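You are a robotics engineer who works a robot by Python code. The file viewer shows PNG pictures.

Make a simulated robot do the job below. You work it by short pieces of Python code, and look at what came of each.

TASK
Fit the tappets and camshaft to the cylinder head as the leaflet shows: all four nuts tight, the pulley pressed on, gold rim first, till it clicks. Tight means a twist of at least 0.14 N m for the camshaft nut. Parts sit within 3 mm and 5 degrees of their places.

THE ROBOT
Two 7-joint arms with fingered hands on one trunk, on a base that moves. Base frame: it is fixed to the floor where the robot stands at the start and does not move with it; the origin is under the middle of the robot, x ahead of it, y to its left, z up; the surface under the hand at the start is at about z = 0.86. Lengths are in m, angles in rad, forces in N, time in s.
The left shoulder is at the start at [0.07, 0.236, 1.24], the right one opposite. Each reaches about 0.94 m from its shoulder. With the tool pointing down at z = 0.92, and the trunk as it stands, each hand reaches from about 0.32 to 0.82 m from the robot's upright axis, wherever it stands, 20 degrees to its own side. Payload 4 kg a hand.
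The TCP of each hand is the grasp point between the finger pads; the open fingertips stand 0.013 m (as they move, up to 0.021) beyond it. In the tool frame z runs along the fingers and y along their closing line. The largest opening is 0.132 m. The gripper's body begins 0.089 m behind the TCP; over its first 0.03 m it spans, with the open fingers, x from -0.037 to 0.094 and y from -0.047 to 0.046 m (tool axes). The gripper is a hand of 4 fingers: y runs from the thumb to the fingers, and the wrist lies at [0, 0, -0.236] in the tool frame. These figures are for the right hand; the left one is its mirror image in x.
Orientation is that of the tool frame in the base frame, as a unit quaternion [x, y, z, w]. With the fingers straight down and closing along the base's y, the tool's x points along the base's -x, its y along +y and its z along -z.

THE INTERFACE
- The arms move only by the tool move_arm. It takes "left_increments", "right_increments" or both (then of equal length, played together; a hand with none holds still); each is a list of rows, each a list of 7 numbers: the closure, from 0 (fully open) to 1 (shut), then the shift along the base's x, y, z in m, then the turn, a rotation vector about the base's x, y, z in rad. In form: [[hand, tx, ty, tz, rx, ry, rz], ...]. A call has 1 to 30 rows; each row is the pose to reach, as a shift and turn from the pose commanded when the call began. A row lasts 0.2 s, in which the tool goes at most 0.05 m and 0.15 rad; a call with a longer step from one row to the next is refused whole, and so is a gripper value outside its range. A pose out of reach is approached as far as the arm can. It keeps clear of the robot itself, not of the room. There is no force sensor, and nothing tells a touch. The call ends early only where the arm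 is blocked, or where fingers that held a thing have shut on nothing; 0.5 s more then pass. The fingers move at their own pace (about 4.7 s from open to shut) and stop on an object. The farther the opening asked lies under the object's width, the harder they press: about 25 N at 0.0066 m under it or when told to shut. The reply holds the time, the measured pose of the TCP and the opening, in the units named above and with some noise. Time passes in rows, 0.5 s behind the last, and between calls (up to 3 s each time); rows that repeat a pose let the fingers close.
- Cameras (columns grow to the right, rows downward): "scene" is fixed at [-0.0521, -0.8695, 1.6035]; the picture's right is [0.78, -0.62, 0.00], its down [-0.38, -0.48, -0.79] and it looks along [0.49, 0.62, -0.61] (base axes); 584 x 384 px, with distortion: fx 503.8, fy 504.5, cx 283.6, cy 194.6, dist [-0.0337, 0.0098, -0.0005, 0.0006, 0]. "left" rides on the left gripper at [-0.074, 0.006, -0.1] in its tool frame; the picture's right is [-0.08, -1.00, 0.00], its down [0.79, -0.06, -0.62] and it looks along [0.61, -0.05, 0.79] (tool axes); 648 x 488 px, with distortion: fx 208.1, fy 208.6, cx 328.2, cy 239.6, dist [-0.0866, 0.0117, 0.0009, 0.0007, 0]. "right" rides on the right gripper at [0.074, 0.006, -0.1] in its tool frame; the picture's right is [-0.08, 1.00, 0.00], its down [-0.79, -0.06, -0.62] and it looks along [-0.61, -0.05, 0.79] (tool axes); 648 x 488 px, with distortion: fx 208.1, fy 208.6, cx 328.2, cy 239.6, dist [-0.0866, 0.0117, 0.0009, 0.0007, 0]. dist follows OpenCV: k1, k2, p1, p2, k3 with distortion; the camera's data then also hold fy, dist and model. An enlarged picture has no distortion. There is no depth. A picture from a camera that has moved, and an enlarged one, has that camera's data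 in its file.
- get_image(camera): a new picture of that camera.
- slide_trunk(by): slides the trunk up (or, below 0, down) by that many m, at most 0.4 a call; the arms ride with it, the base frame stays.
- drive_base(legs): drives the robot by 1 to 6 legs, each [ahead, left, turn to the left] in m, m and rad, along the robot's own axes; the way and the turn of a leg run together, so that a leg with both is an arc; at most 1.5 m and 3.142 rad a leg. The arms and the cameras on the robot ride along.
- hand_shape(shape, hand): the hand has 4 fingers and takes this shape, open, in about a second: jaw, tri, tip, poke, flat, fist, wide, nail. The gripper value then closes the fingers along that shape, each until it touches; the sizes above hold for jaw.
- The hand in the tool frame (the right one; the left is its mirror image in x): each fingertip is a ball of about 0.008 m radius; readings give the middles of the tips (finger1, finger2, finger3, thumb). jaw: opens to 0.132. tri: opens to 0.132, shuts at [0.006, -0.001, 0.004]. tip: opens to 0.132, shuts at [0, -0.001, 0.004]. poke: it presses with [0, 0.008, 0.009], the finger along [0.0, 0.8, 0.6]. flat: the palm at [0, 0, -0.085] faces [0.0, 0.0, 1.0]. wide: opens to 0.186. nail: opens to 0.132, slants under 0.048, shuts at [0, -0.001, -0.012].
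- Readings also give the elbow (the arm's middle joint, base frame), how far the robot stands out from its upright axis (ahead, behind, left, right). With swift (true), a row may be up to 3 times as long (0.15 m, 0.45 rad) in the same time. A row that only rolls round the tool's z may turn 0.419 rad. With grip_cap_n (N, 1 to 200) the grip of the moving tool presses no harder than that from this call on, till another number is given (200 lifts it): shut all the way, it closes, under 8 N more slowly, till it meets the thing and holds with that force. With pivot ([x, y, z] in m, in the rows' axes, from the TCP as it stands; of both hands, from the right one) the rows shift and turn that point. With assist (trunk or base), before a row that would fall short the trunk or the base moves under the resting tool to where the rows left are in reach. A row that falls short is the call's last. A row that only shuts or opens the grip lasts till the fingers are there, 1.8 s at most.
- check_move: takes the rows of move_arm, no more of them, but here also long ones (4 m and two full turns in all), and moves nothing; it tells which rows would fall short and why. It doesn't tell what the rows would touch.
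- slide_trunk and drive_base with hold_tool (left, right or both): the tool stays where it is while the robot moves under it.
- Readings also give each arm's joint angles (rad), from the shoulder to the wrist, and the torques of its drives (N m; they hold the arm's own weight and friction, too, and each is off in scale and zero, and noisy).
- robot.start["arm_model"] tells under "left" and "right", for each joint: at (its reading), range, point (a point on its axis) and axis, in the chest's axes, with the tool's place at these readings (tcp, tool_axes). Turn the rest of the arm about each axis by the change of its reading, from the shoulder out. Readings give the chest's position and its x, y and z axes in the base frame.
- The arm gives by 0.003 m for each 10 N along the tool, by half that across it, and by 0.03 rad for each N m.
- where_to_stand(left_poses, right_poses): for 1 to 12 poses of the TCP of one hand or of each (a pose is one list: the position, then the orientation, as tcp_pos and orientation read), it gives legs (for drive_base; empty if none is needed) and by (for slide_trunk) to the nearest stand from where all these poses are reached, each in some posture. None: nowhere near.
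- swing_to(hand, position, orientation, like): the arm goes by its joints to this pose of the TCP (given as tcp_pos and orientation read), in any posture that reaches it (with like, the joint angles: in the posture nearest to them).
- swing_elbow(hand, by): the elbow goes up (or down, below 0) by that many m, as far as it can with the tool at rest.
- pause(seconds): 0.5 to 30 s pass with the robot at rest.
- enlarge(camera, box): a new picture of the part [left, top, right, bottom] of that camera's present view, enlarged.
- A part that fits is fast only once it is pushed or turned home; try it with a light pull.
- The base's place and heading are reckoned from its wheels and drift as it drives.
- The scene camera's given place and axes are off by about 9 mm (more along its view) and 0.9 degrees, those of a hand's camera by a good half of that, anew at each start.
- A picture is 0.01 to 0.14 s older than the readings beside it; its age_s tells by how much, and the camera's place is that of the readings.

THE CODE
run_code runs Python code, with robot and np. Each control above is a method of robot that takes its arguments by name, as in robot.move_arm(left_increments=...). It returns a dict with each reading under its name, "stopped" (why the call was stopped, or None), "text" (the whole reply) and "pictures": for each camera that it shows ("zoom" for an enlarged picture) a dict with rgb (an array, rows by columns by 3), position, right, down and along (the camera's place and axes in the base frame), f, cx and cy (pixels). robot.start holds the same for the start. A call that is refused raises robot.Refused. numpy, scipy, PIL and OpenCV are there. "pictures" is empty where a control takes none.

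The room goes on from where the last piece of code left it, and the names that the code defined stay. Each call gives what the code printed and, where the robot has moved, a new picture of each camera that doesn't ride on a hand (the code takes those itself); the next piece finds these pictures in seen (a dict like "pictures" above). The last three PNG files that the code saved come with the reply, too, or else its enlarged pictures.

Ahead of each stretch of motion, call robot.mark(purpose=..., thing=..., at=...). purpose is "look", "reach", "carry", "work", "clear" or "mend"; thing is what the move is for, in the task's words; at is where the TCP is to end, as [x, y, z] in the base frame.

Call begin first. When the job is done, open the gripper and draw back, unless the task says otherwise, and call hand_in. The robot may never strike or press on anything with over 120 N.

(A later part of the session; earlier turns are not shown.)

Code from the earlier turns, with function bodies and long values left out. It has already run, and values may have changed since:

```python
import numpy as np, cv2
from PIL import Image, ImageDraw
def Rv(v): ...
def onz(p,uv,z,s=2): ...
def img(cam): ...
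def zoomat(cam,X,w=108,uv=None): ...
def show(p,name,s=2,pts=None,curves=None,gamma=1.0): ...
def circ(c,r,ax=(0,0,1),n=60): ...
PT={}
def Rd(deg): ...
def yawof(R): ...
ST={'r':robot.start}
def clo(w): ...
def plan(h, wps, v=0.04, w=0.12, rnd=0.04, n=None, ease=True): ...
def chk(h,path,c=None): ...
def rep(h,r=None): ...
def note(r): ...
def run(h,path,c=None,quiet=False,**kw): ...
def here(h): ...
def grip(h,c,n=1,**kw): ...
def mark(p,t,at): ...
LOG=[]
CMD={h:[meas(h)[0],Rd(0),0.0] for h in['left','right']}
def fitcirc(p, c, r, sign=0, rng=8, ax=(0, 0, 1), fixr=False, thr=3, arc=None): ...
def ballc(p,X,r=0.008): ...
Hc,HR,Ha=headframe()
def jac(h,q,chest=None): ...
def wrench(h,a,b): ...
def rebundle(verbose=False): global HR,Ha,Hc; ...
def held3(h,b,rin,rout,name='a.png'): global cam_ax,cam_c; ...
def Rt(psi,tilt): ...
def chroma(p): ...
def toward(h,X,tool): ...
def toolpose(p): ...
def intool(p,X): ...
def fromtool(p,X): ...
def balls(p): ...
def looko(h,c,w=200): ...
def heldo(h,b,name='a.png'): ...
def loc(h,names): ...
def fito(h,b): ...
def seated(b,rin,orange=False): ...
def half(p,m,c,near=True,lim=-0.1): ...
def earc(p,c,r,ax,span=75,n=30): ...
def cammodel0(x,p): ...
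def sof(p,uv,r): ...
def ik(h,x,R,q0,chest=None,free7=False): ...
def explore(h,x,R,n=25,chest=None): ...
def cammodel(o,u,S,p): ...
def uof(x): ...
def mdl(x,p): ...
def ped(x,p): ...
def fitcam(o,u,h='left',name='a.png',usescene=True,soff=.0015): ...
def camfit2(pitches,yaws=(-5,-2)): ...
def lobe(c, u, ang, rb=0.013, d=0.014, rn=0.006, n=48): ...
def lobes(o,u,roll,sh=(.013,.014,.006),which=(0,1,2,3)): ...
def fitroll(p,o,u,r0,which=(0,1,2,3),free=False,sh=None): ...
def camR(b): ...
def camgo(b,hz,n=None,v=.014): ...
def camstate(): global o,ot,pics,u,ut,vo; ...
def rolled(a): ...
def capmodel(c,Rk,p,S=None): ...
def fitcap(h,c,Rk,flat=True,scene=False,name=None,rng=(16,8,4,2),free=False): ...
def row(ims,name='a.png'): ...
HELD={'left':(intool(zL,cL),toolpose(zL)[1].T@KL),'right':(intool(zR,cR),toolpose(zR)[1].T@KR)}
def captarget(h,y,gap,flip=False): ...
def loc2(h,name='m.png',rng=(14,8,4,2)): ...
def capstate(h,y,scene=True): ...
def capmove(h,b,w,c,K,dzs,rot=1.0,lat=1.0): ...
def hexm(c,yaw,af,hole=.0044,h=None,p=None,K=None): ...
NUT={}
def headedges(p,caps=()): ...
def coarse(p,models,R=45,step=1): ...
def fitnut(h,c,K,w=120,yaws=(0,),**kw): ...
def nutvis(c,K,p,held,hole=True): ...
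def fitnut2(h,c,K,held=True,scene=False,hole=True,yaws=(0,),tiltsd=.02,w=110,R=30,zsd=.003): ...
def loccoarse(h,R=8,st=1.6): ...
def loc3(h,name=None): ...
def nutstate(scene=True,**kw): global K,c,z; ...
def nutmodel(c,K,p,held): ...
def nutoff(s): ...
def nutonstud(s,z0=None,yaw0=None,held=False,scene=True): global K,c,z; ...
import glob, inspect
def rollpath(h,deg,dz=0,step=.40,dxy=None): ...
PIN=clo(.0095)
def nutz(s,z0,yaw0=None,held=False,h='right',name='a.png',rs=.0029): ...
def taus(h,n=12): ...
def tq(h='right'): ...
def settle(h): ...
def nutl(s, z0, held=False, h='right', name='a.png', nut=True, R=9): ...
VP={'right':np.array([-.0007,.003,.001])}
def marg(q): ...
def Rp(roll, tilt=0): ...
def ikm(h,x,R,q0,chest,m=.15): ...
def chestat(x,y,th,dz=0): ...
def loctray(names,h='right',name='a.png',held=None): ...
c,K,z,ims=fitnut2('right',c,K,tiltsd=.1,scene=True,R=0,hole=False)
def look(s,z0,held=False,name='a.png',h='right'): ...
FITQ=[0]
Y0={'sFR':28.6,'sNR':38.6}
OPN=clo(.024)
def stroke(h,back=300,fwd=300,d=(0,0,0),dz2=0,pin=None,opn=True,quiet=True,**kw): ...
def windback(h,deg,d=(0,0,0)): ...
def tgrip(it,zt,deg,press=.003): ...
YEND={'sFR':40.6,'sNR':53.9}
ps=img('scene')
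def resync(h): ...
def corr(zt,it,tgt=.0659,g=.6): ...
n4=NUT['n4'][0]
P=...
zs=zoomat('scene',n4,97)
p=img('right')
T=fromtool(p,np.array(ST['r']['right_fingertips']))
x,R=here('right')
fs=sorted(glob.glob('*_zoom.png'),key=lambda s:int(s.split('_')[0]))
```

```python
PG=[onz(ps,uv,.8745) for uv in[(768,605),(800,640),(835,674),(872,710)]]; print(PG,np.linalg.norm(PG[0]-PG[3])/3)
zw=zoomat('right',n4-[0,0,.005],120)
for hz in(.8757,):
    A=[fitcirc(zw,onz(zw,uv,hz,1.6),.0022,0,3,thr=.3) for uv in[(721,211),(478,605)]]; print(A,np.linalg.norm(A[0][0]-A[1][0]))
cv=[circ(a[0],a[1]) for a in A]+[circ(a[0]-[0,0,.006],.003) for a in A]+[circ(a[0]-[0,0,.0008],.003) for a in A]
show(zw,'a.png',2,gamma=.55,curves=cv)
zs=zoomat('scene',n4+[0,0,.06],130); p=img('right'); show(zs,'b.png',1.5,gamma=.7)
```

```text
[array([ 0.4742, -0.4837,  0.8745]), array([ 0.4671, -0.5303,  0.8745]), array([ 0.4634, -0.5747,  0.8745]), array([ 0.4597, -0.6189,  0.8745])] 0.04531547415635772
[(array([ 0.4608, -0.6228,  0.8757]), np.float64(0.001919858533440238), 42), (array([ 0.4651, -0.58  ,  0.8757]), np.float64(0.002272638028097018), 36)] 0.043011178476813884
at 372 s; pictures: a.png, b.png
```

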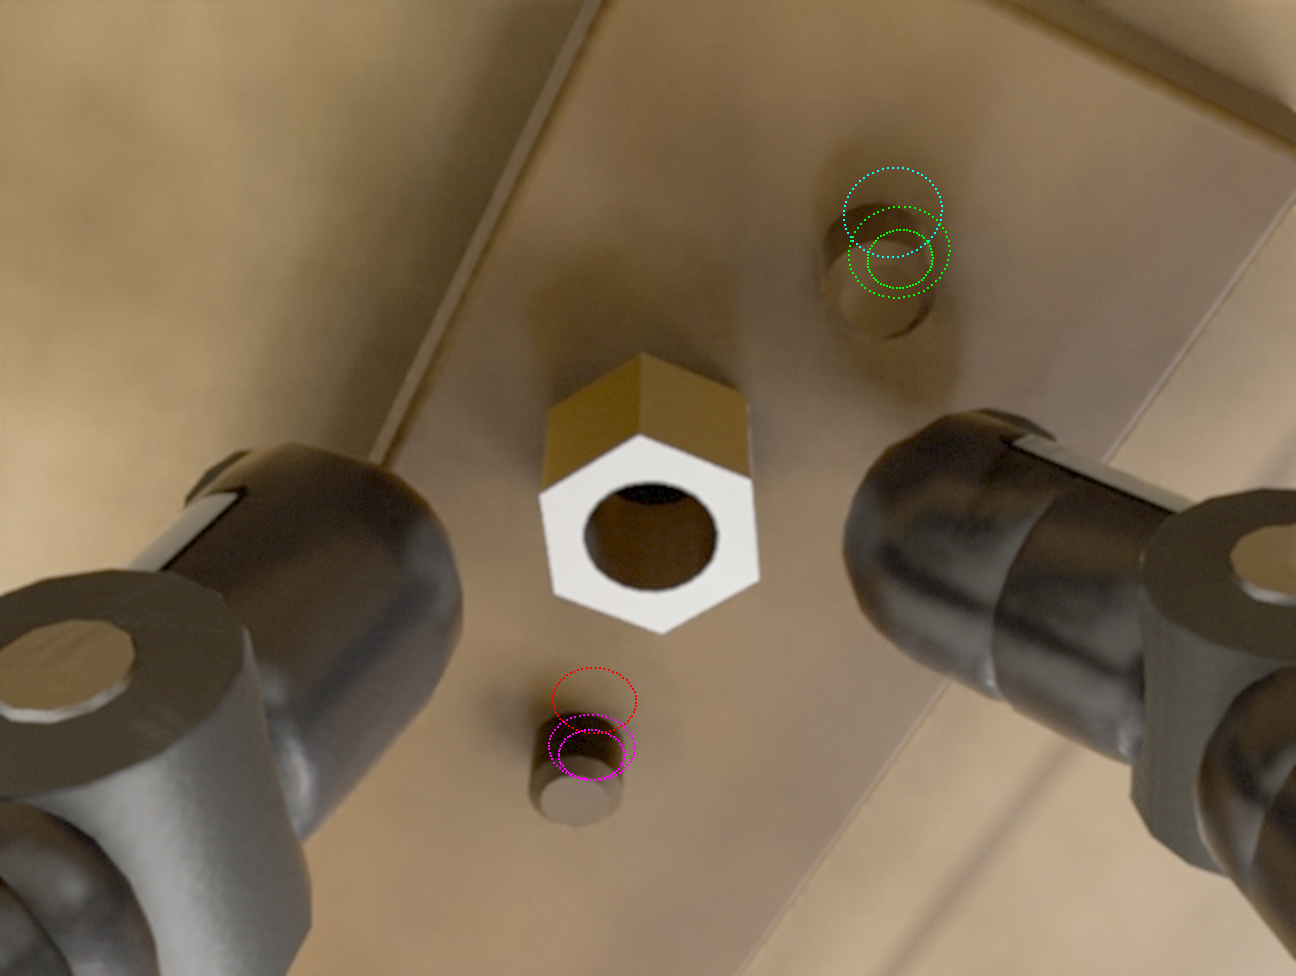

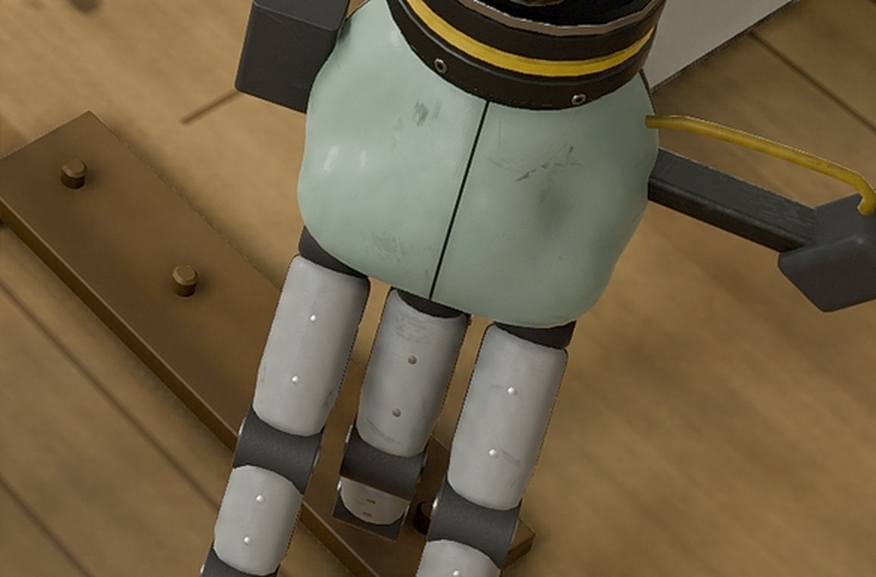

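```python
for hz in(.8747,.8757):
    A=[fitcirc(zw,onz(zw,uv,hz,2),.0025,0,3,thr=.3) for uv in[(881,298),(575,799)]]; print(A,np.linalg.norm(A[0][0]-A[1][0]))
    B=[onz(zs,uv,hz,1.5) for uv in[(74,167),(184,274)]]; print(B,np.linalg.norm(B[0]-B[1]),np.linalg.norm(B[0]-A[0][0])/3,np.linalg.norm(B[1]-A[1][0]))
cv=[circ(a[0],a[1]) for a in A]+[circ(a[0]-[0,0,.006],.0034) for a in A]
show(zw,'a.png',2,gamma=.55,curves=cv)
```

```text
[(array([ 0.4605, -0.6194,  0.8747]), np.float64(0.002418036777137831), 96), (array([ 0.4646, -0.5746,  0.8747]), np.float64(0.0024201058271904946), 93)] 0.04493395675561645
[array([ 0.4724, -0.4852,  0.8747]), array([ 0.4686, -0.53  ,  0.8747])] 0.044887426541410945 0.044884812232394045 0.0448335126312077
[(array([ 0.4608, -0.6198,  0.8757]), np.float64(0.002397315449002266), 96), (array([ 0.4648, -0.5755,  0.8757]), np.float64(0.0023997408413493617), 93)] 0.04455528472236291
[array([ 0.4717, -0.4858,  0.8757]), array([ 0.4679, -0.5304,  0.8757])] 0.044826524026392346 0.044842270753100356 0.045150711969302176
at 372 s; pictures: a.png
```

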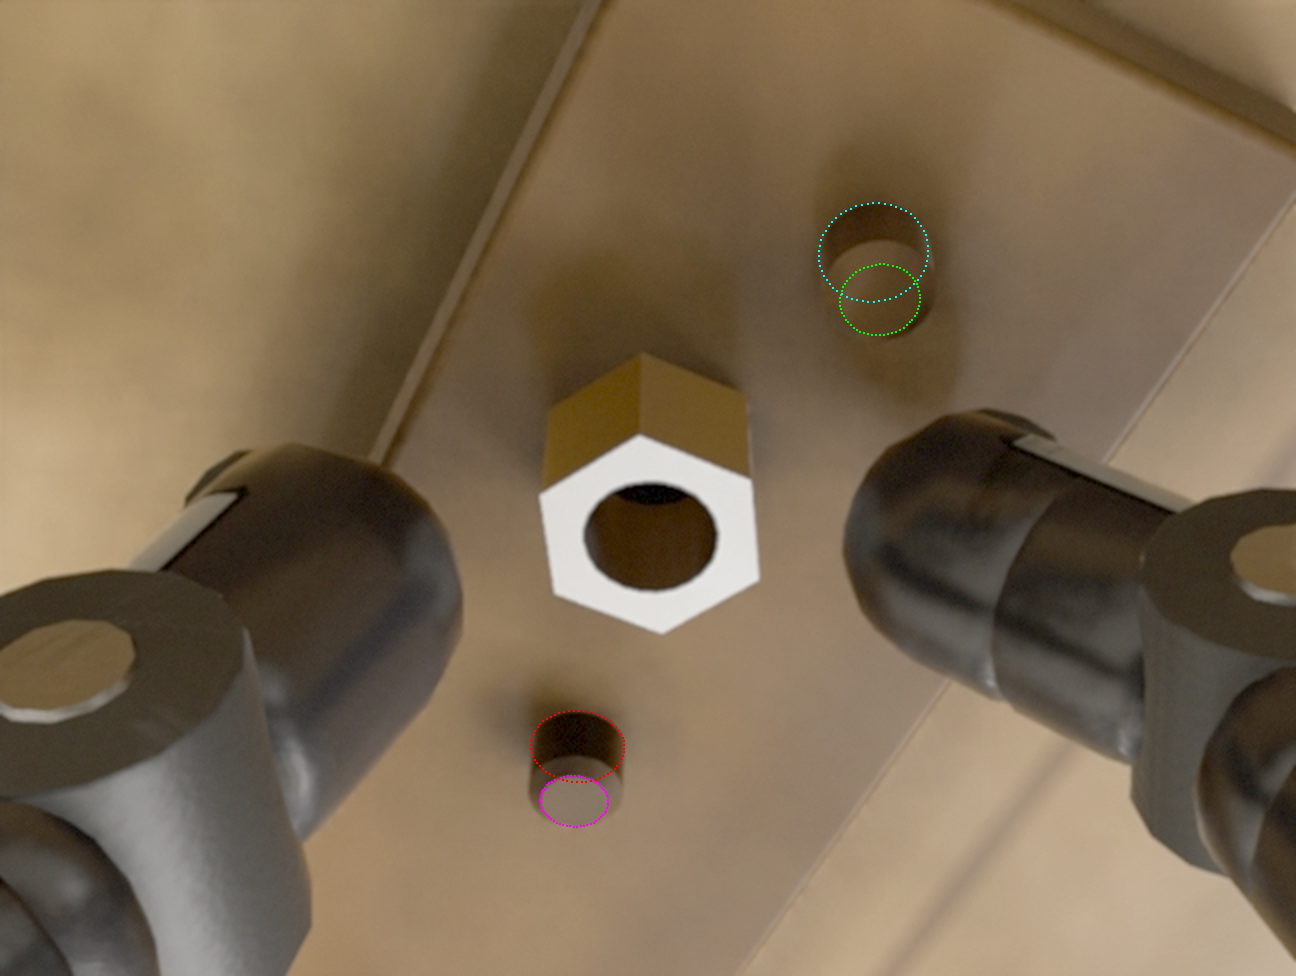

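```python
x,R=here('right'); x1=x+R@np.array([.0009,.0009,.0035])
pr=[(x1,R)]*5+[(x1+[0,0,z_],R) for z_ in(.005,.013,.021,.03)]
mark('carry','camshaft nut',PT['sNL'])
r=run('right',pr,[clo(.023)]*2+[PIN]*7,grip_cap_n=8)
HELD['right']=(np.array([.0003,0,.0035]),Rd(90).T)
settle('right'); nutstate(scene=False,yaws=(-6,-3,0,3,6),tiltsd=.1); HELD['right']=(intool(z,c),toolpose(z)[1].T@K)
```

```text
TEXT: ["right joints allow a turn about the tool's z of: [5.411, -2.269]"]
right t 374.8 tcp [ 0.4673 -0.6054  0.9118] err mm [-1.2  0.   0.8] rot mrad [-2.  4.  2.] yaw 116.0 w 0.013 stop None
   q [-0.553  2.056 -0.473  1.169 -0.628  0.749 -1.801] tau [ 8.97 19.49  2.61 -5.55 -0.14 -0.05 -0.03] chest 1.2385
   tips [[0.0231, 0.0939, -0.0058], [0.0, 0.0119, 0.0048], [-0.0231, 0.089, -0.0017], [-0.0005, -0.0154, 0.003]]
nut H [  87.74 -431.57  -53.05] yaw 26.9 tilt [-1.2 -0.7] (99, 104) in tool [-1.1  0.2  3.5]
at 375 s; pictures: scene, a.png
```

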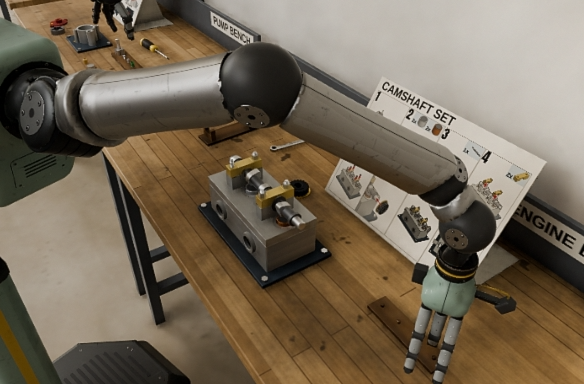

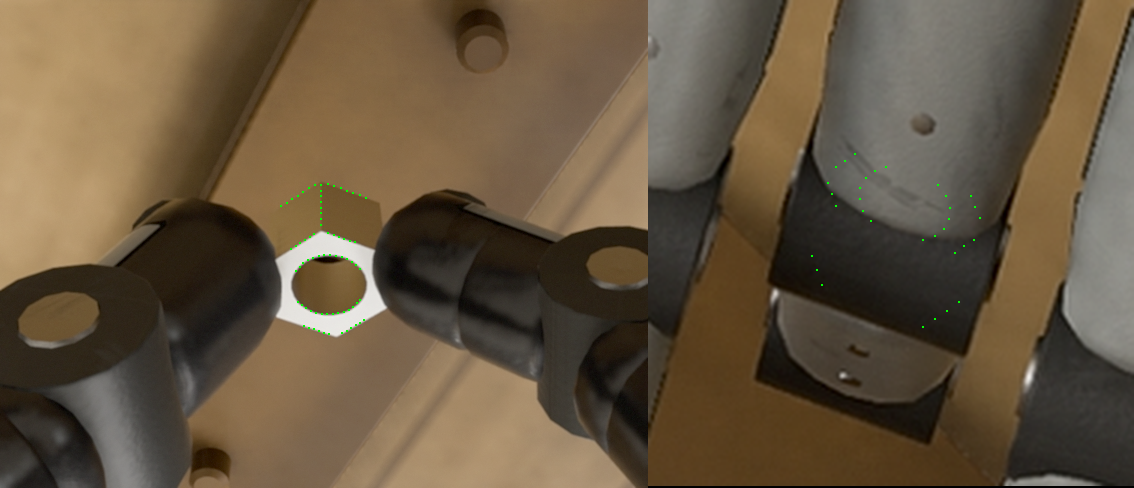

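```python
x,R=here('right'); tg=PT['sNL']+[.002,-.003,.0103+.005+.004-.0025]-Rd(207)@np.array([-.0015,0,0])
pr=plan('right',[(x+[0,.01,.06],Rd(122)),(np.array([.42,-.38,1.075]),Rd(160)),(tg+[0,-.025,.028],Rd(202)),(tg,Rd(207))],v=.045,w=.14,rnd=.06)
print(len(pr),chk('right',pr)); r=run('right',pr)
settle('right'); loc3('right','b.png'); nutstate(tiltsd=.1); o=nutoff('sNL')
```

```text
15 every row is in reach
TEXT: ["right joints allow a turn about the tool's z of: [5.061, -0.873]"]
right t 379.0 tcp [ 0.3947 -0.104   1.0473] err mm [-1.4  0.8  1.4] rot mrad [ 0. -2. -3.] yaw -153.2 w 0.0128 stop None
   q [-0.351  2.347  0.525  2.409 -1.016  0.483 -2.077] tau [ 8.79  6.98  5.46 -3.89 -0.1  -0.05 -0.06] chest 1.2401
   tips [[0.0237, 0.0862, -0.0008], [0.0, 0.0119, 0.0048], [-0.0227, 0.0868, -0.0009], [-0.0005, -0.0154, 0.003]]
view corr [-1.4  3.6  0.9 -2.1 -5.7  1.3] (377, 617)
nut H [-29.19  63.13  83.31] yaw 117.6 tilt [-0.4 -0.4] (82, 102) in tool [-1.2  0.4  3.7]
nut H [-28.87  63.19  83.73] yaw 118.3 tilt [-0.5 -0.4] (102, 169) in tool [-0.9  0.6  3.3]
foot off [-0.79  1.28  6.25]
at 379 s; pictures: scene, b.png, a.png
```

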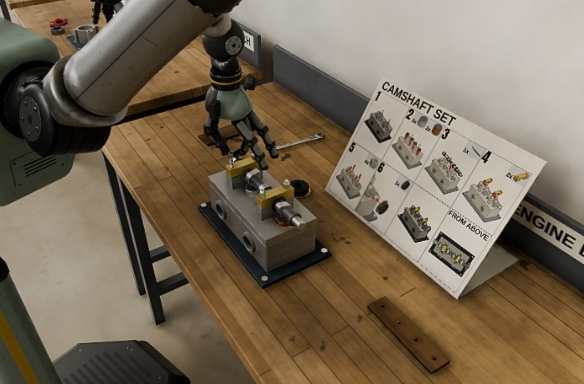

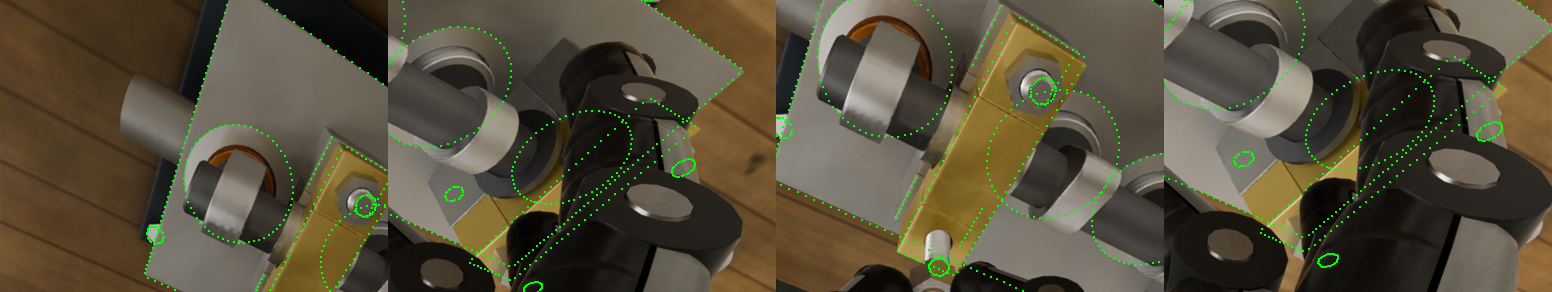

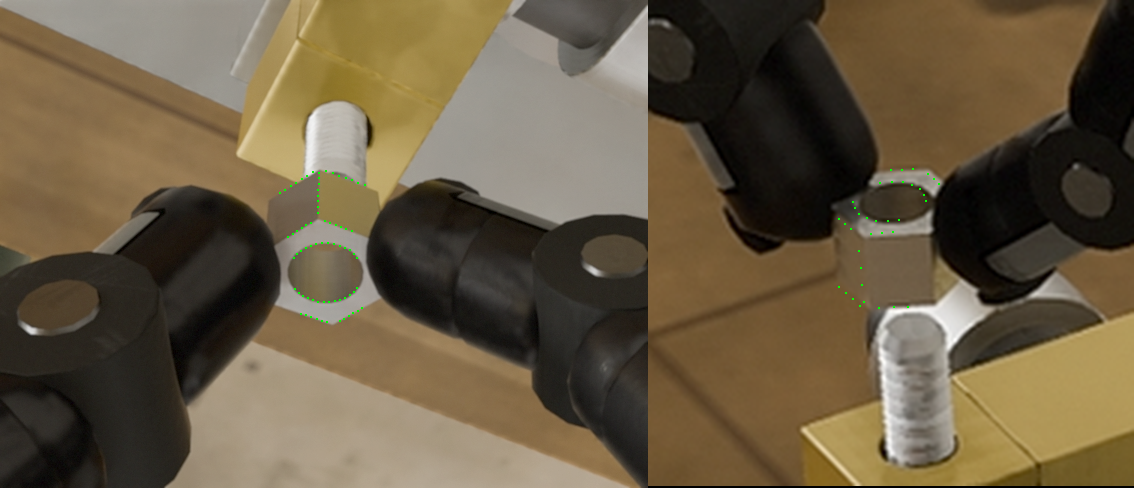

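```python
HELD['right']=(intool(z,c),toolpose(z)[1].T@K)
x,R=here('right'); x1=x+HR@np.array([.0011,-.0017,0])
r=run('right',[(x1-[0,0,dz],R) for dz in(.0025,.005)],quiet=True)
it=nutl('sNL',0,nut=False,name='b.png'); nutstate(tiltsd=.1); o=nutoff('sNL')
```

```text
TEXT: ["right joints allow a turn about the tool's z of: [5.061, -0.873]"]
view [ 2.1  2.5 -0.1  0.4  0.9  0.9] (286, 420)
stud in tool [-1.5 -1.5 13.7]
nut H [-26.83  60.45  77.08] yaw 117.6 tilt [ 0.  -0.4] (89, 104) in tool [-1.3  0.4  3.8]
nut H [-26.71  60.56  77.33] yaw 117.2 tilt [-0.1 -0.4] (139, 172) in tool [-1.2  0.4  3.5]
foot off [ 1.29 -1.36 -0.16]
at 380 s; pictures: scene, b.png, a.png
```

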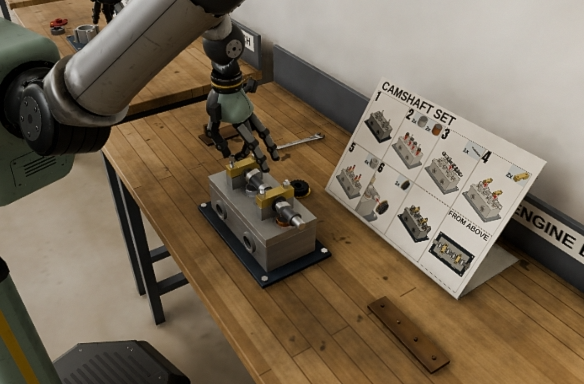

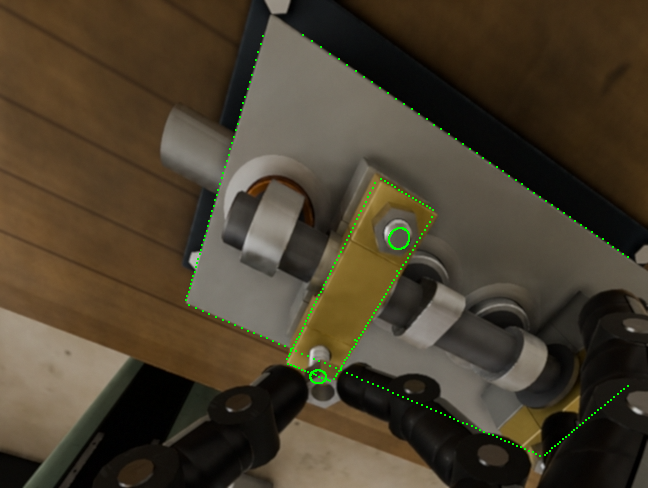

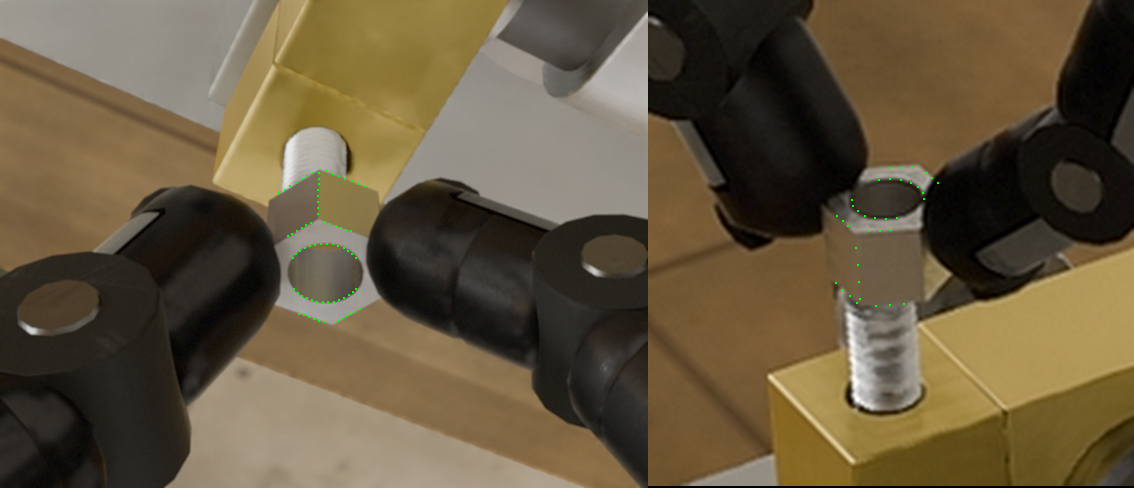

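```python
x,R=here('right'); x1=x+HR@np.array([-.001,.001,0.0002])
r=run('right',[(x1,R)],quiet=True)
it=nutl('sNL',0,nut=False,name=None); nutstate(tiltsd=.1); o=nutoff('sNL')
```

```text
TEXT: ["right joints allow a turn about the tool's z of: [5.061, -0.873]"]
view [ 1.   2.9  0.7 -1.2  1.   0.9] (318, 420)
stud in tool [-1.6  0.1 14.6]
nut H [-27.54  61.88  78.09] yaw 117.7 tilt [ 0.1 -0.4] (91, 104) in tool [-1.2  0.4  3.7]
nut H [-27.71  61.82  77.86] yaw 117.5 tilt [-0.1 -0.4] (139, 176) in tool [-1.4  0.4  3.9]
foot off [ 0.3  -0.1   0.37]
at 381 s; pictures: scene, a.png
```

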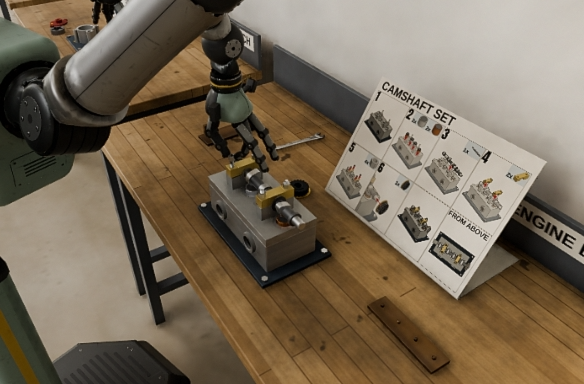

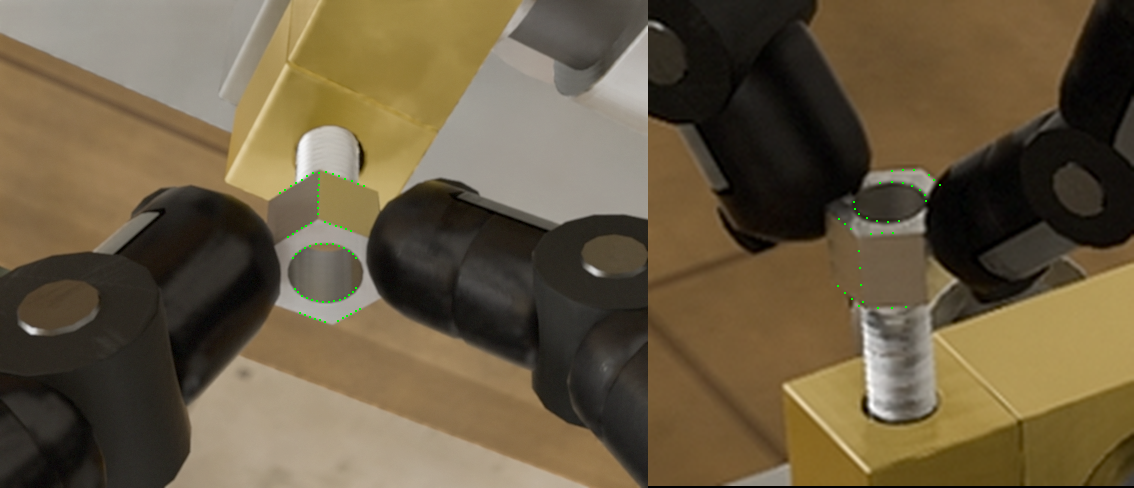

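```python
x,R=here('right'); L0=LOG[-1]
r=run('right',[(x-[0,0,dz],R) for dz in(.002,.005,.008,.0105,.0122)]); print(wrench('right',L0,LOG[-1]))
VP['right']=np.array([.0005,.003,.001])
zt,lag,it,yw=look('sNL',.066,held=True)
```

```text
TEXT: ["right joints allow a turn about the tool's z of: [5.061, -0.873]"]
right t 382.1 tcp [ 0.3935 -0.1032  1.0299] err mm [-2.6  2.3  1. ] rot mrad [ 0. -2. -3.] yaw -153.2 w 0.0128 stop None
   q [-0.394  2.347  0.51   2.419 -0.995  0.426 -2.072] tau [ 9.6   7.27  4.78 -3.33 -0.42  0.11 -0.13] chest 1.2402
   tips [[0.0224, 0.0881, -0.0028], [0.0, 0.0119, 0.0048], [-0.0229, 0.0862, -0.0028], [-0.0005, -0.0154, 0.003]]
[ 0.01  0.4   0.41  0.26 -0.09  0.  ]
view corr [ 0.3  2.9  1.  -1.4  0.5  1.5] (442, 565)
sNL nut top 66.04 dxy [-0.06 -0.06] yaw 58.0 r 3.02 (101, 108) in tool [-1.2  0.1  4.1] tcp zH 70.2
   => top 66.04 lag 1.0 torque -0.06
at 382 s; pictures: scene, a.png
```

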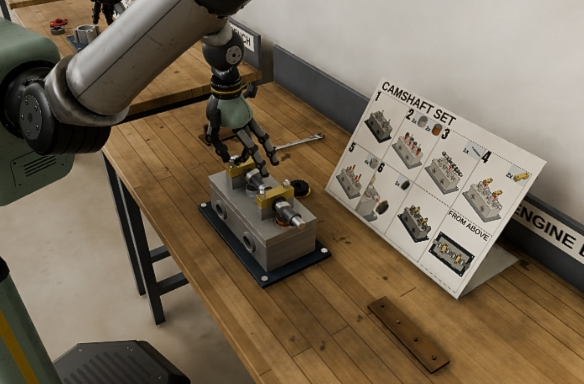

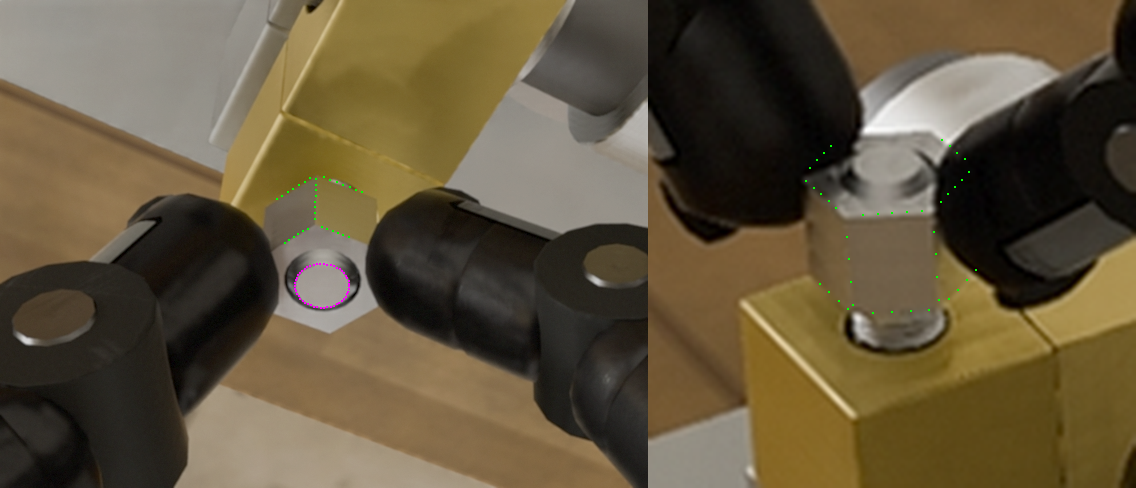

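```python
Y0['sNL']=58.0
mark('work','camshaft nut',CMD['right'][0])
x,R=here('right'); x1=x+R@np.array([-.0016,0,.0025]); n=12
P=[(x,R),(x1,R),(x1,R)]+[(x1-[0,0,.0008*k/n],Rv([0,0,-np.radians(272)*k/n])@R) for k in range(1,n+1)]
r=run('right',P+[P[-1]],[clo(.019)]*2+[PIN]*(n+1)+[OPN],grip_cap_n=15,quiet=True)
zt,lag,it,yw=look('sNL',.0651,name='b.png'); assert zt<.0656 and abs(lag)<9
d=corr(zt,it,.066,.7)
r=stroke('right',back=300+lag,fwd=303,d=d,quiet=False)
zt,lag,it,yw=look('sNL',.064)
```

```text
TEXT: ["right joints allow a turn about the tool's z of: [0.349, -5.585]"]
view corr [ 0.3  0.2  2.8 11.  -1.3  9. ] (402, 643)
sNL nut top 65.01 dxy [ 0.28 -0.98] yaw 28.1 r 3.03 (132, 160) in tool [1.8 1.3 1.6] tcp zH 66.5
   => top 65.01 lag 3.1 torque 0.04
TEXT: ["right joints allow a turn about the tool's z of: [0.349, -5.585]"]
right t 395.8 tcp [ 0.394  -0.1049  1.0261] err mm [-0.9  0.6  0.9] rot mrad [ 2.  6. -3.] yaw -65.1 w 0.0226 stop None
   q [-0.501  2.25   0.658  2.409 -1.136  0.408  2.656] tau [ 9.64  6.98  5.87 -3.16  0.03  0.01 -0.08] chest 1.2392
   tips [[0.0232, 0.1013, -0.0107], [0.0003, 0.0204, 0.0061], [-0.0229, 0.1, -0.0103], [-0.0007, -0.0207, 0.0043]]
view corr [-0.9  1.6  1.4  6.4 -5.7  5.4] (352, 548)
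sNL nut top 64.17 dxy [ 0.03 -0.09] yaw 29.0 r 2.99 (144, 155) in tool [1.8 0.1 1.5] tcp zH 65.6
   => top 64.17 lag 3.9 torque -0.01
at 396 s; pictures: scene, b.png, a.png
```

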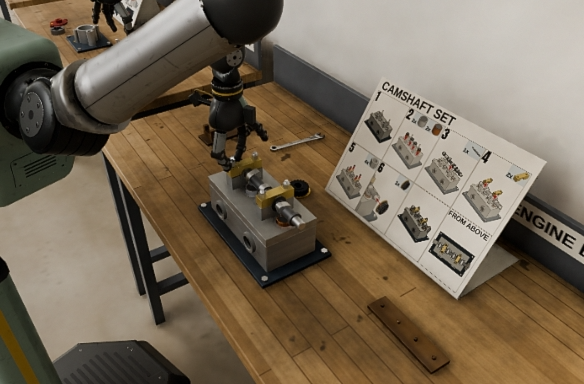

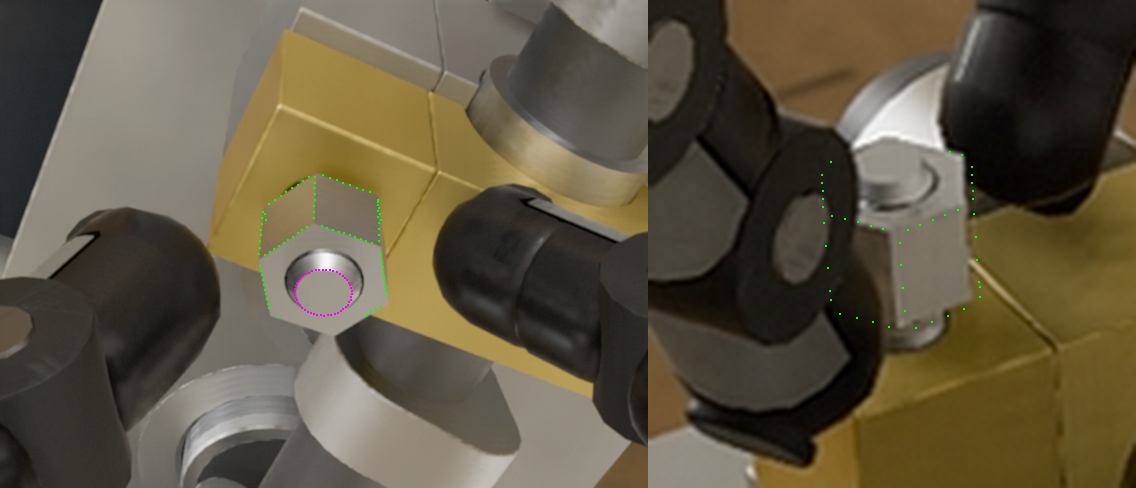

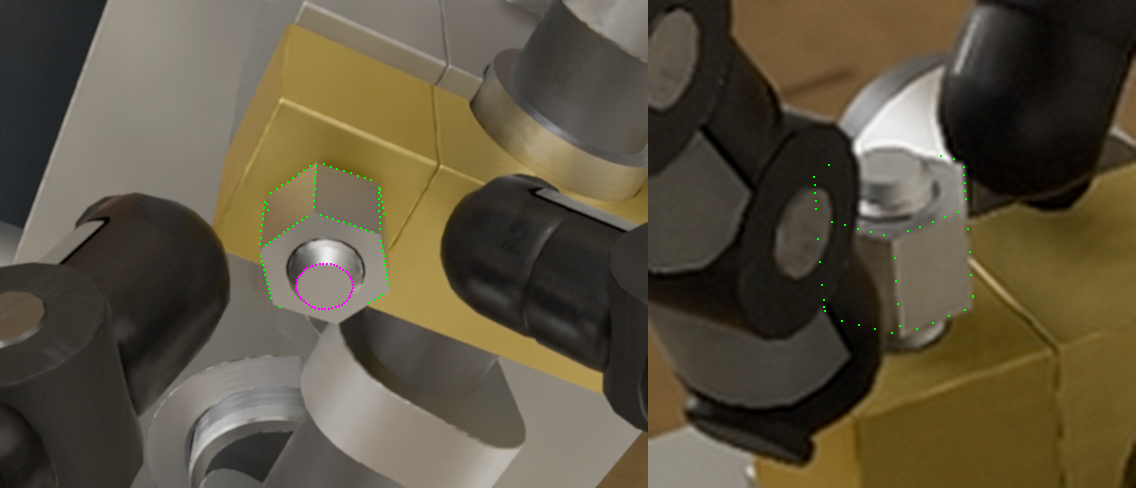

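```python
for z0 in(.0631,.0620):
    r=stroke('right',back=300+lag,fwd=303,d=corr(zt,it))
    zt,lag,it,yw=look('sNL',z0,name='b.png'); assert abs(zt-z0)<.0005 and abs(lag)<9
r=stroke('right',back=300+lag,fwd=294,d=corr(zt,it,.0657),dz2=-.0005,quiet=False)
zt,lag,it,yw=look('sNL',.0611); print('total',1440+(Y0['sNL']-yw+15)%60-15)
```

```text
TEXT: ["right joints allow a turn about the tool's z of: [0.349, -5.585]"]
view corr [ 0.5  2.2  1.3  5.2 -2.9  6.8] (373, 540)
sNL nut top 63.14 dxy [ 0.02 -0.03] yaw 32.4 r 2.99 (142, 156) in tool [0.4 0.7 2.5] tcp zH 65.6
   => top 63.14 lag 6.5 torque -0.01
TEXT: ["right joints allow a turn about the tool's z of: [0.349, -5.585]"]
view corr [-0.8  1.5  1.5  9.4 -1.9  9.5] (385, 586)
sNL nut top 62.04 dxy [ 0.11 -0.52] yaw 35.7 r 2.99 (157, 166) in tool [0.8 0.7 4.6] tcp zH 66.7
   => top 62.04 lag 6.2 torque -0.01
TEXT: ["right joints allow a turn about the tool's z of: [0.524, -5.411]"]
right t 419.3 tcp [ 0.3932 -0.1036  1.0245] err mm [-1.6  1.7  0. ] rot mrad [-3.  3. -3.] yaw -48.5 w 0.0258 stop None
   q [-0.496  2.262  0.642  2.414 -1.119  0.403  2.372] tau [ 9.83  7.48  5.7  -3.26  0.07  0.04 -0.1 ] chest 1.2399
   tips [[0.0228, 0.0977, -0.0075], [-0.0001, 0.0208, 0.0048], [-0.0235, 0.1014, -0.0112], [0.0001, -0.022, 0.0031]]
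view corr [ 0.6  3.   0.4  0.2 -0.6  2.2] (373, 522)
sNL nut top 61.21 dxy [0.43 0.54] yaw 51.0 r 2.98 (143, 158) in tool [1.7 0.5 2.9] tcp zH 64.1
   => top 61.21 lag 9.3 torque -0.03
total 1446.997953334975
at 419 s; pictures: scene, b.png, a.png
```

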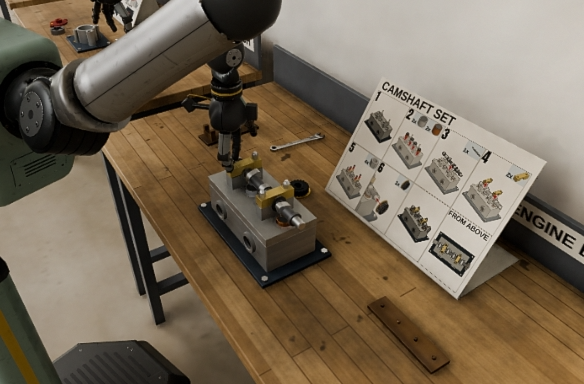

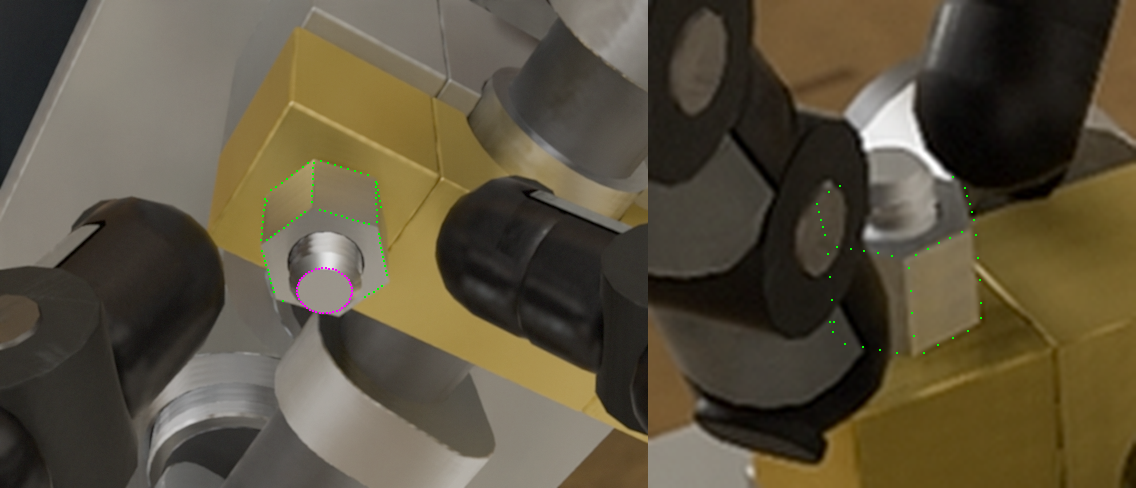

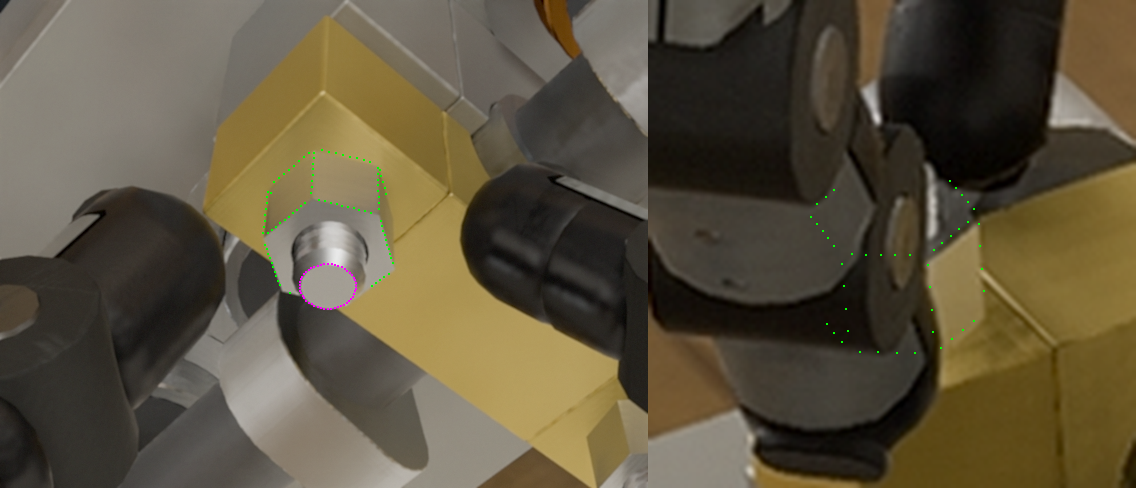

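```python
YEND['sNL']=51.0
mark('reach','camshaft nut',CMD['right'][0]-[0,0,.011])
r=windback('right',141-yawof(CMD['right'][1]),(0,.0003,.010))
r=robot.hand_shape(shape='nail',hand='right'); note(r); CMD['right'][2]=0
NOP=clo(.021); r=grip('right',NOP,3)
zt,lag,it,yw=look('sNL',.0611)
zs=zoomat('scene',PT['sNL'],97); show(zs,'b.png',2,gamma=.7)
```

```text
Traceback (most recent call last):
  File "code210", line 3, in <module>
    r=windback('right',141-yawof(CMD['right'][1]),(0,.0003,.010))
  File "code181", line 3, in windback
    return run(h,[(x+d*min(1,k/2),Rv([0,0,np.radians(deg)*k/n])@R) for k in range(1,n+1)],OPN,quiet=True)
Refused: row 1 steps farther than a row can; nothing moved
at 419 s; pictures: scene
```

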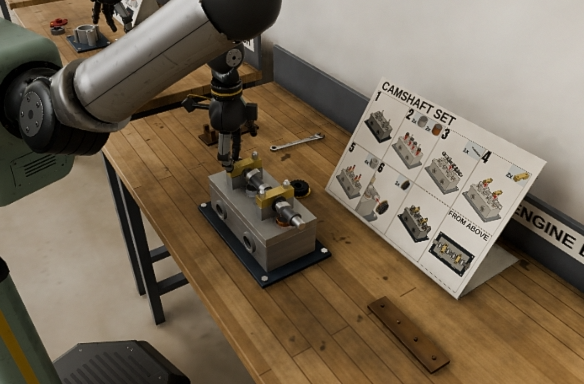

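```python
x,R=here('right'); x1=x+[0,.0003,.010]; a0=yawof(R)+8
r=run('right',[(x1,Rd(a0))]+[(x1,Rd(a0+(141-a0)*k/8)) for k in range(1,9)],OPN,quiet=True)
r=robot.hand_shape(shape='nail',hand='right'); note(r); CMD['right'][2]=0
NOP=clo(.021); r=grip('right',NOP,3)
zt,lag,it,yw=look('sNL',.0611)
zs=zoomat('scene',PT['sNL'],97); show(zs,'b.png',2,gamma=.7)
```

```text
TEXT: ["right joints allow a turn about the tool's z of: [3.84, -2.094]"]
TEXT: ["right joints allow a turn about the tool's z of: [3.84, -2.094]"]
right t 425.7 tcp [ 0.3927 -0.1037  1.0342] err mm [-2.1  1.3 -0.3] rot mrad [-5.  4. -0.] yaw 141.0 w 0.0213 stop None
   q [-0.412  2.321  0.565  2.414 -1.049  0.445 -0.923] tau [ 9.45  6.76  5.33 -3.61 -0.09  0.07 -0.06] chest 1.2381
   tips [[0.0231, 0.1012, -0.011], [0.0004, 0.0179, -0.0104], [-0.0226, 0.1005, -0.0113], [-0.0001, -0.0208, -0.0129]]
view corr [ 1.4  3.1 -0.2  1.   4.6  2.6] (465, 754)
sNL nut top 61.17 dxy [0.37 0.2 ] yaw 50.7 r 3.0 (150, 161) in tool [ 1.2  1.5 13.1] tcp zH 74.3
   => top 61.17 lag -0.3 torque 0.01
at 426 s; pictures: scene, a.png, b.png
```

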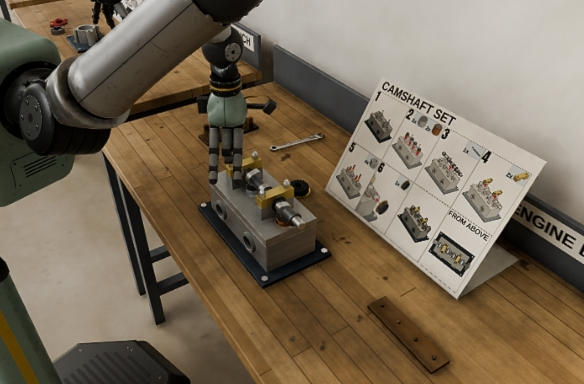

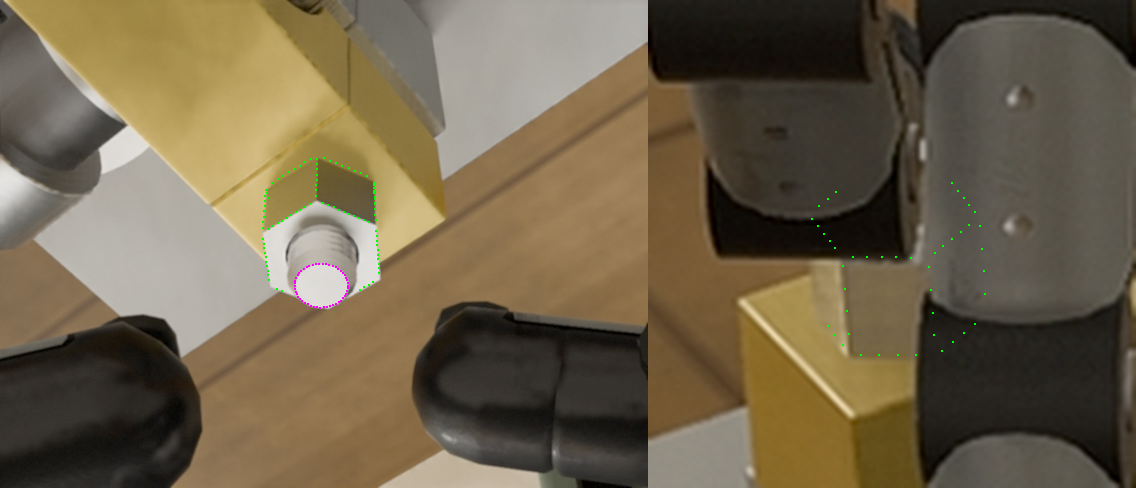

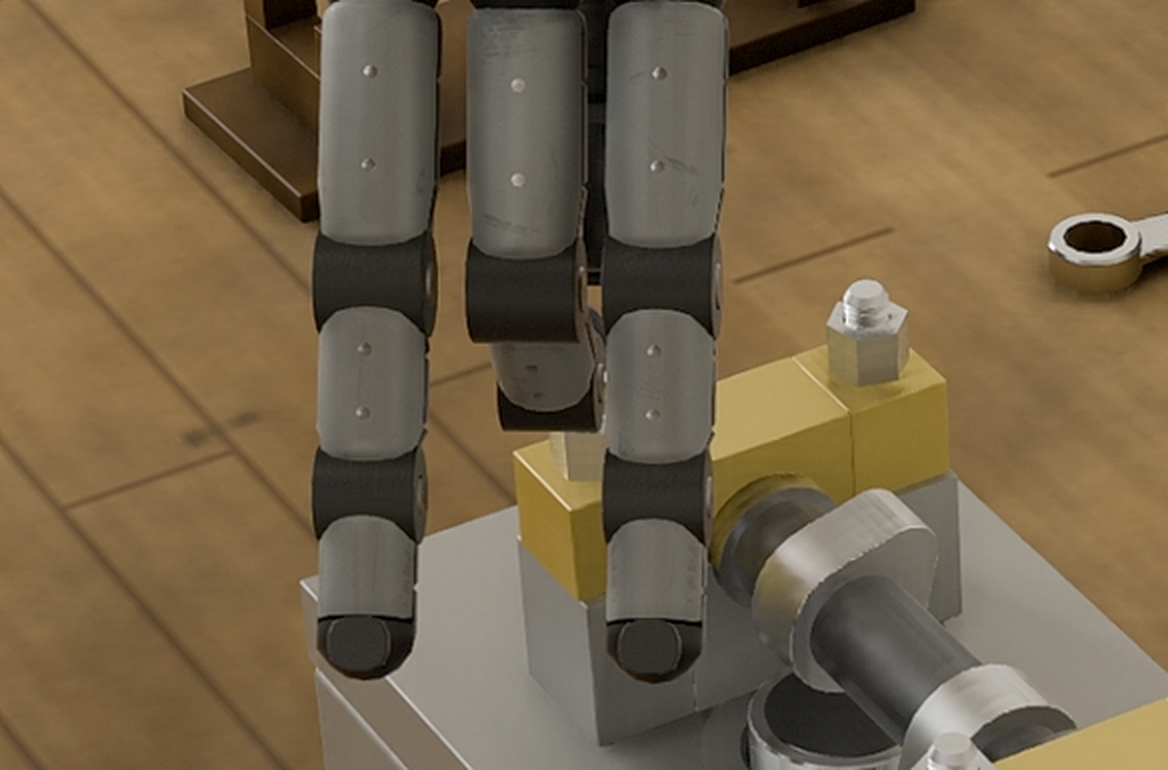

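```python
NT=np.array([.0003,-.0002,-.008])
x,R=here('right'); r=run('right',plan('right',[(x+R@(it-NT),R)],v=.008),quiet=True)
zt,lag,it,yw=look('sNL',.0611); o=nutl('sNL',.0611)
```

```text
TEXT: ["right joints allow a turn about the tool's z of: [3.84, -2.094]"]
view corr [2.1 1.7 0.6 3.8 8.2 0.4] (462, 693)
sNL nut top 61.16 dxy [0.32 0.2 ] yaw 50.5 r 3.0 (143, 153) in tool [-0.7  0.  -7.8] tcp zH 53.3
   => top 61.16 lag -0.5 torque 0.02
view [1.6 1.4 1.6 1.2 3.2 0.5] (357, 437)
sNL nut top 61.09 dxy [-0.05  0.03] yaw 50.5 r 3.02 (140, 166) in tool [-1.2 -0.1 -7.1] tcp zH 54.0
   lag -0.5 torque 0.02
at 427 s; pictures: scene, a.png
```

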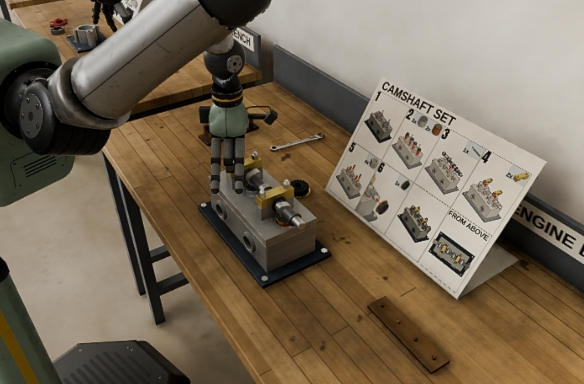

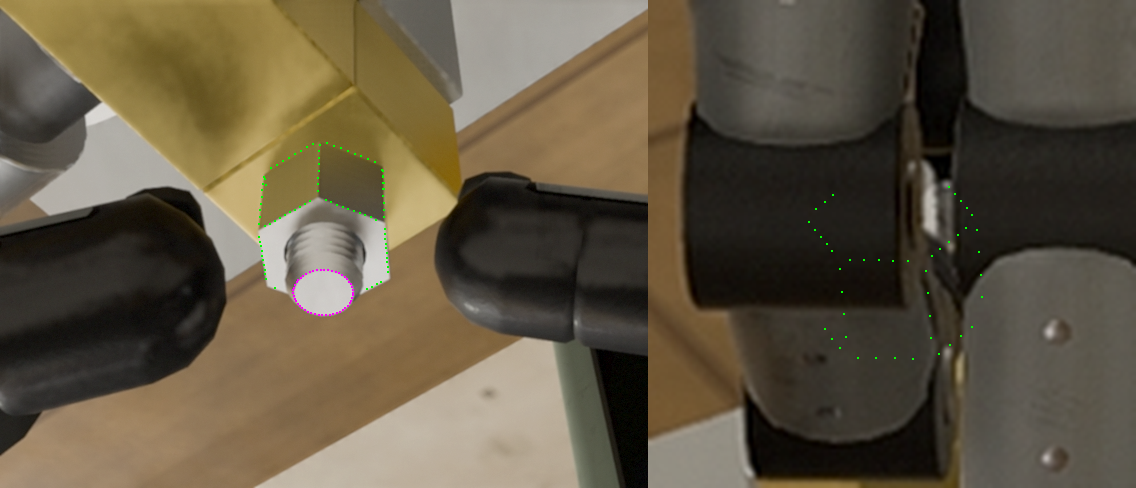

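```python
def look(s,z0,held=False,name='a.png',h='right'):
    o=nutl(s,z0,held=held,name=name)
    if not(abs(o[0]-z0)<.0006 and FITQ[0]>.75): loc3(h); o=nutz(s,z0,held=held,name=name,rs=.003)
    lag=(o[1]-yawof(CMD[h][1])-90+30)%60-30; print('   => lag',round(lag,1),'torque',tq(h),'past four turns',round((Y0[s]-o[1]-PAST[s]+20)%60+PAST[s]-20,1)); return o[0],lag,o[2],o[1]
PAST={'sFR':48,'sNR':45,'sFL':16,'sNL':7}
x,R=here('right'); x1=x+R@np.array([-.0012,0,.0014]); L0=LOG[-1]
mark('work','camshaft nut',x1)
r=run('right',[(x1,R)]*4,[NOP,1,1,1],grip_cap_n=200); print(wrench('right',L0,LOG[-1]))
zt,lag,it,yw=look('sNL',.0611,held=True)
```

```text
TEXT: ["right joints allow a turn about the tool's z of: [3.84, -2.094]"]
right t 429.2 tcp [ 0.3921 -0.1054  1.0138] err mm [-1.4  0.7  1.9] rot mrad [-5.  4. -1.] yaw 141.0 w 0.0059 stop None
   q [-0.463  2.32   0.543  2.423 -1.023  0.375 -0.92 ] tau [ 9.68  7.19  5.22 -2.75  0.16  0.17 -0.09] chest 1.2381
   tips [[0.0233, 0.081, 0.0011], [0.0, 0.0111, -0.0107], [-0.0228, 0.0826, 0.0023], [0.0001, -0.0136, -0.0132]]
[-1.34 -0.3   2.65 -0.14 -0.39 -0.04]
view [ 2.   2.5  0.8 -0.7  0.3  0.8] (344, 421)
sNL nut top 61.32 dxy [-0.07  0.04] yaw 50.7 r 3.02 (102, 109) in tool [ 0.  -0.2 -7.9] tcp zH 53.4
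   lag -0.3 torque -0.02
   => lag -0.3 torque -0.02 past four turns 7.3
at 429 s; pictures: scene, a.png
```

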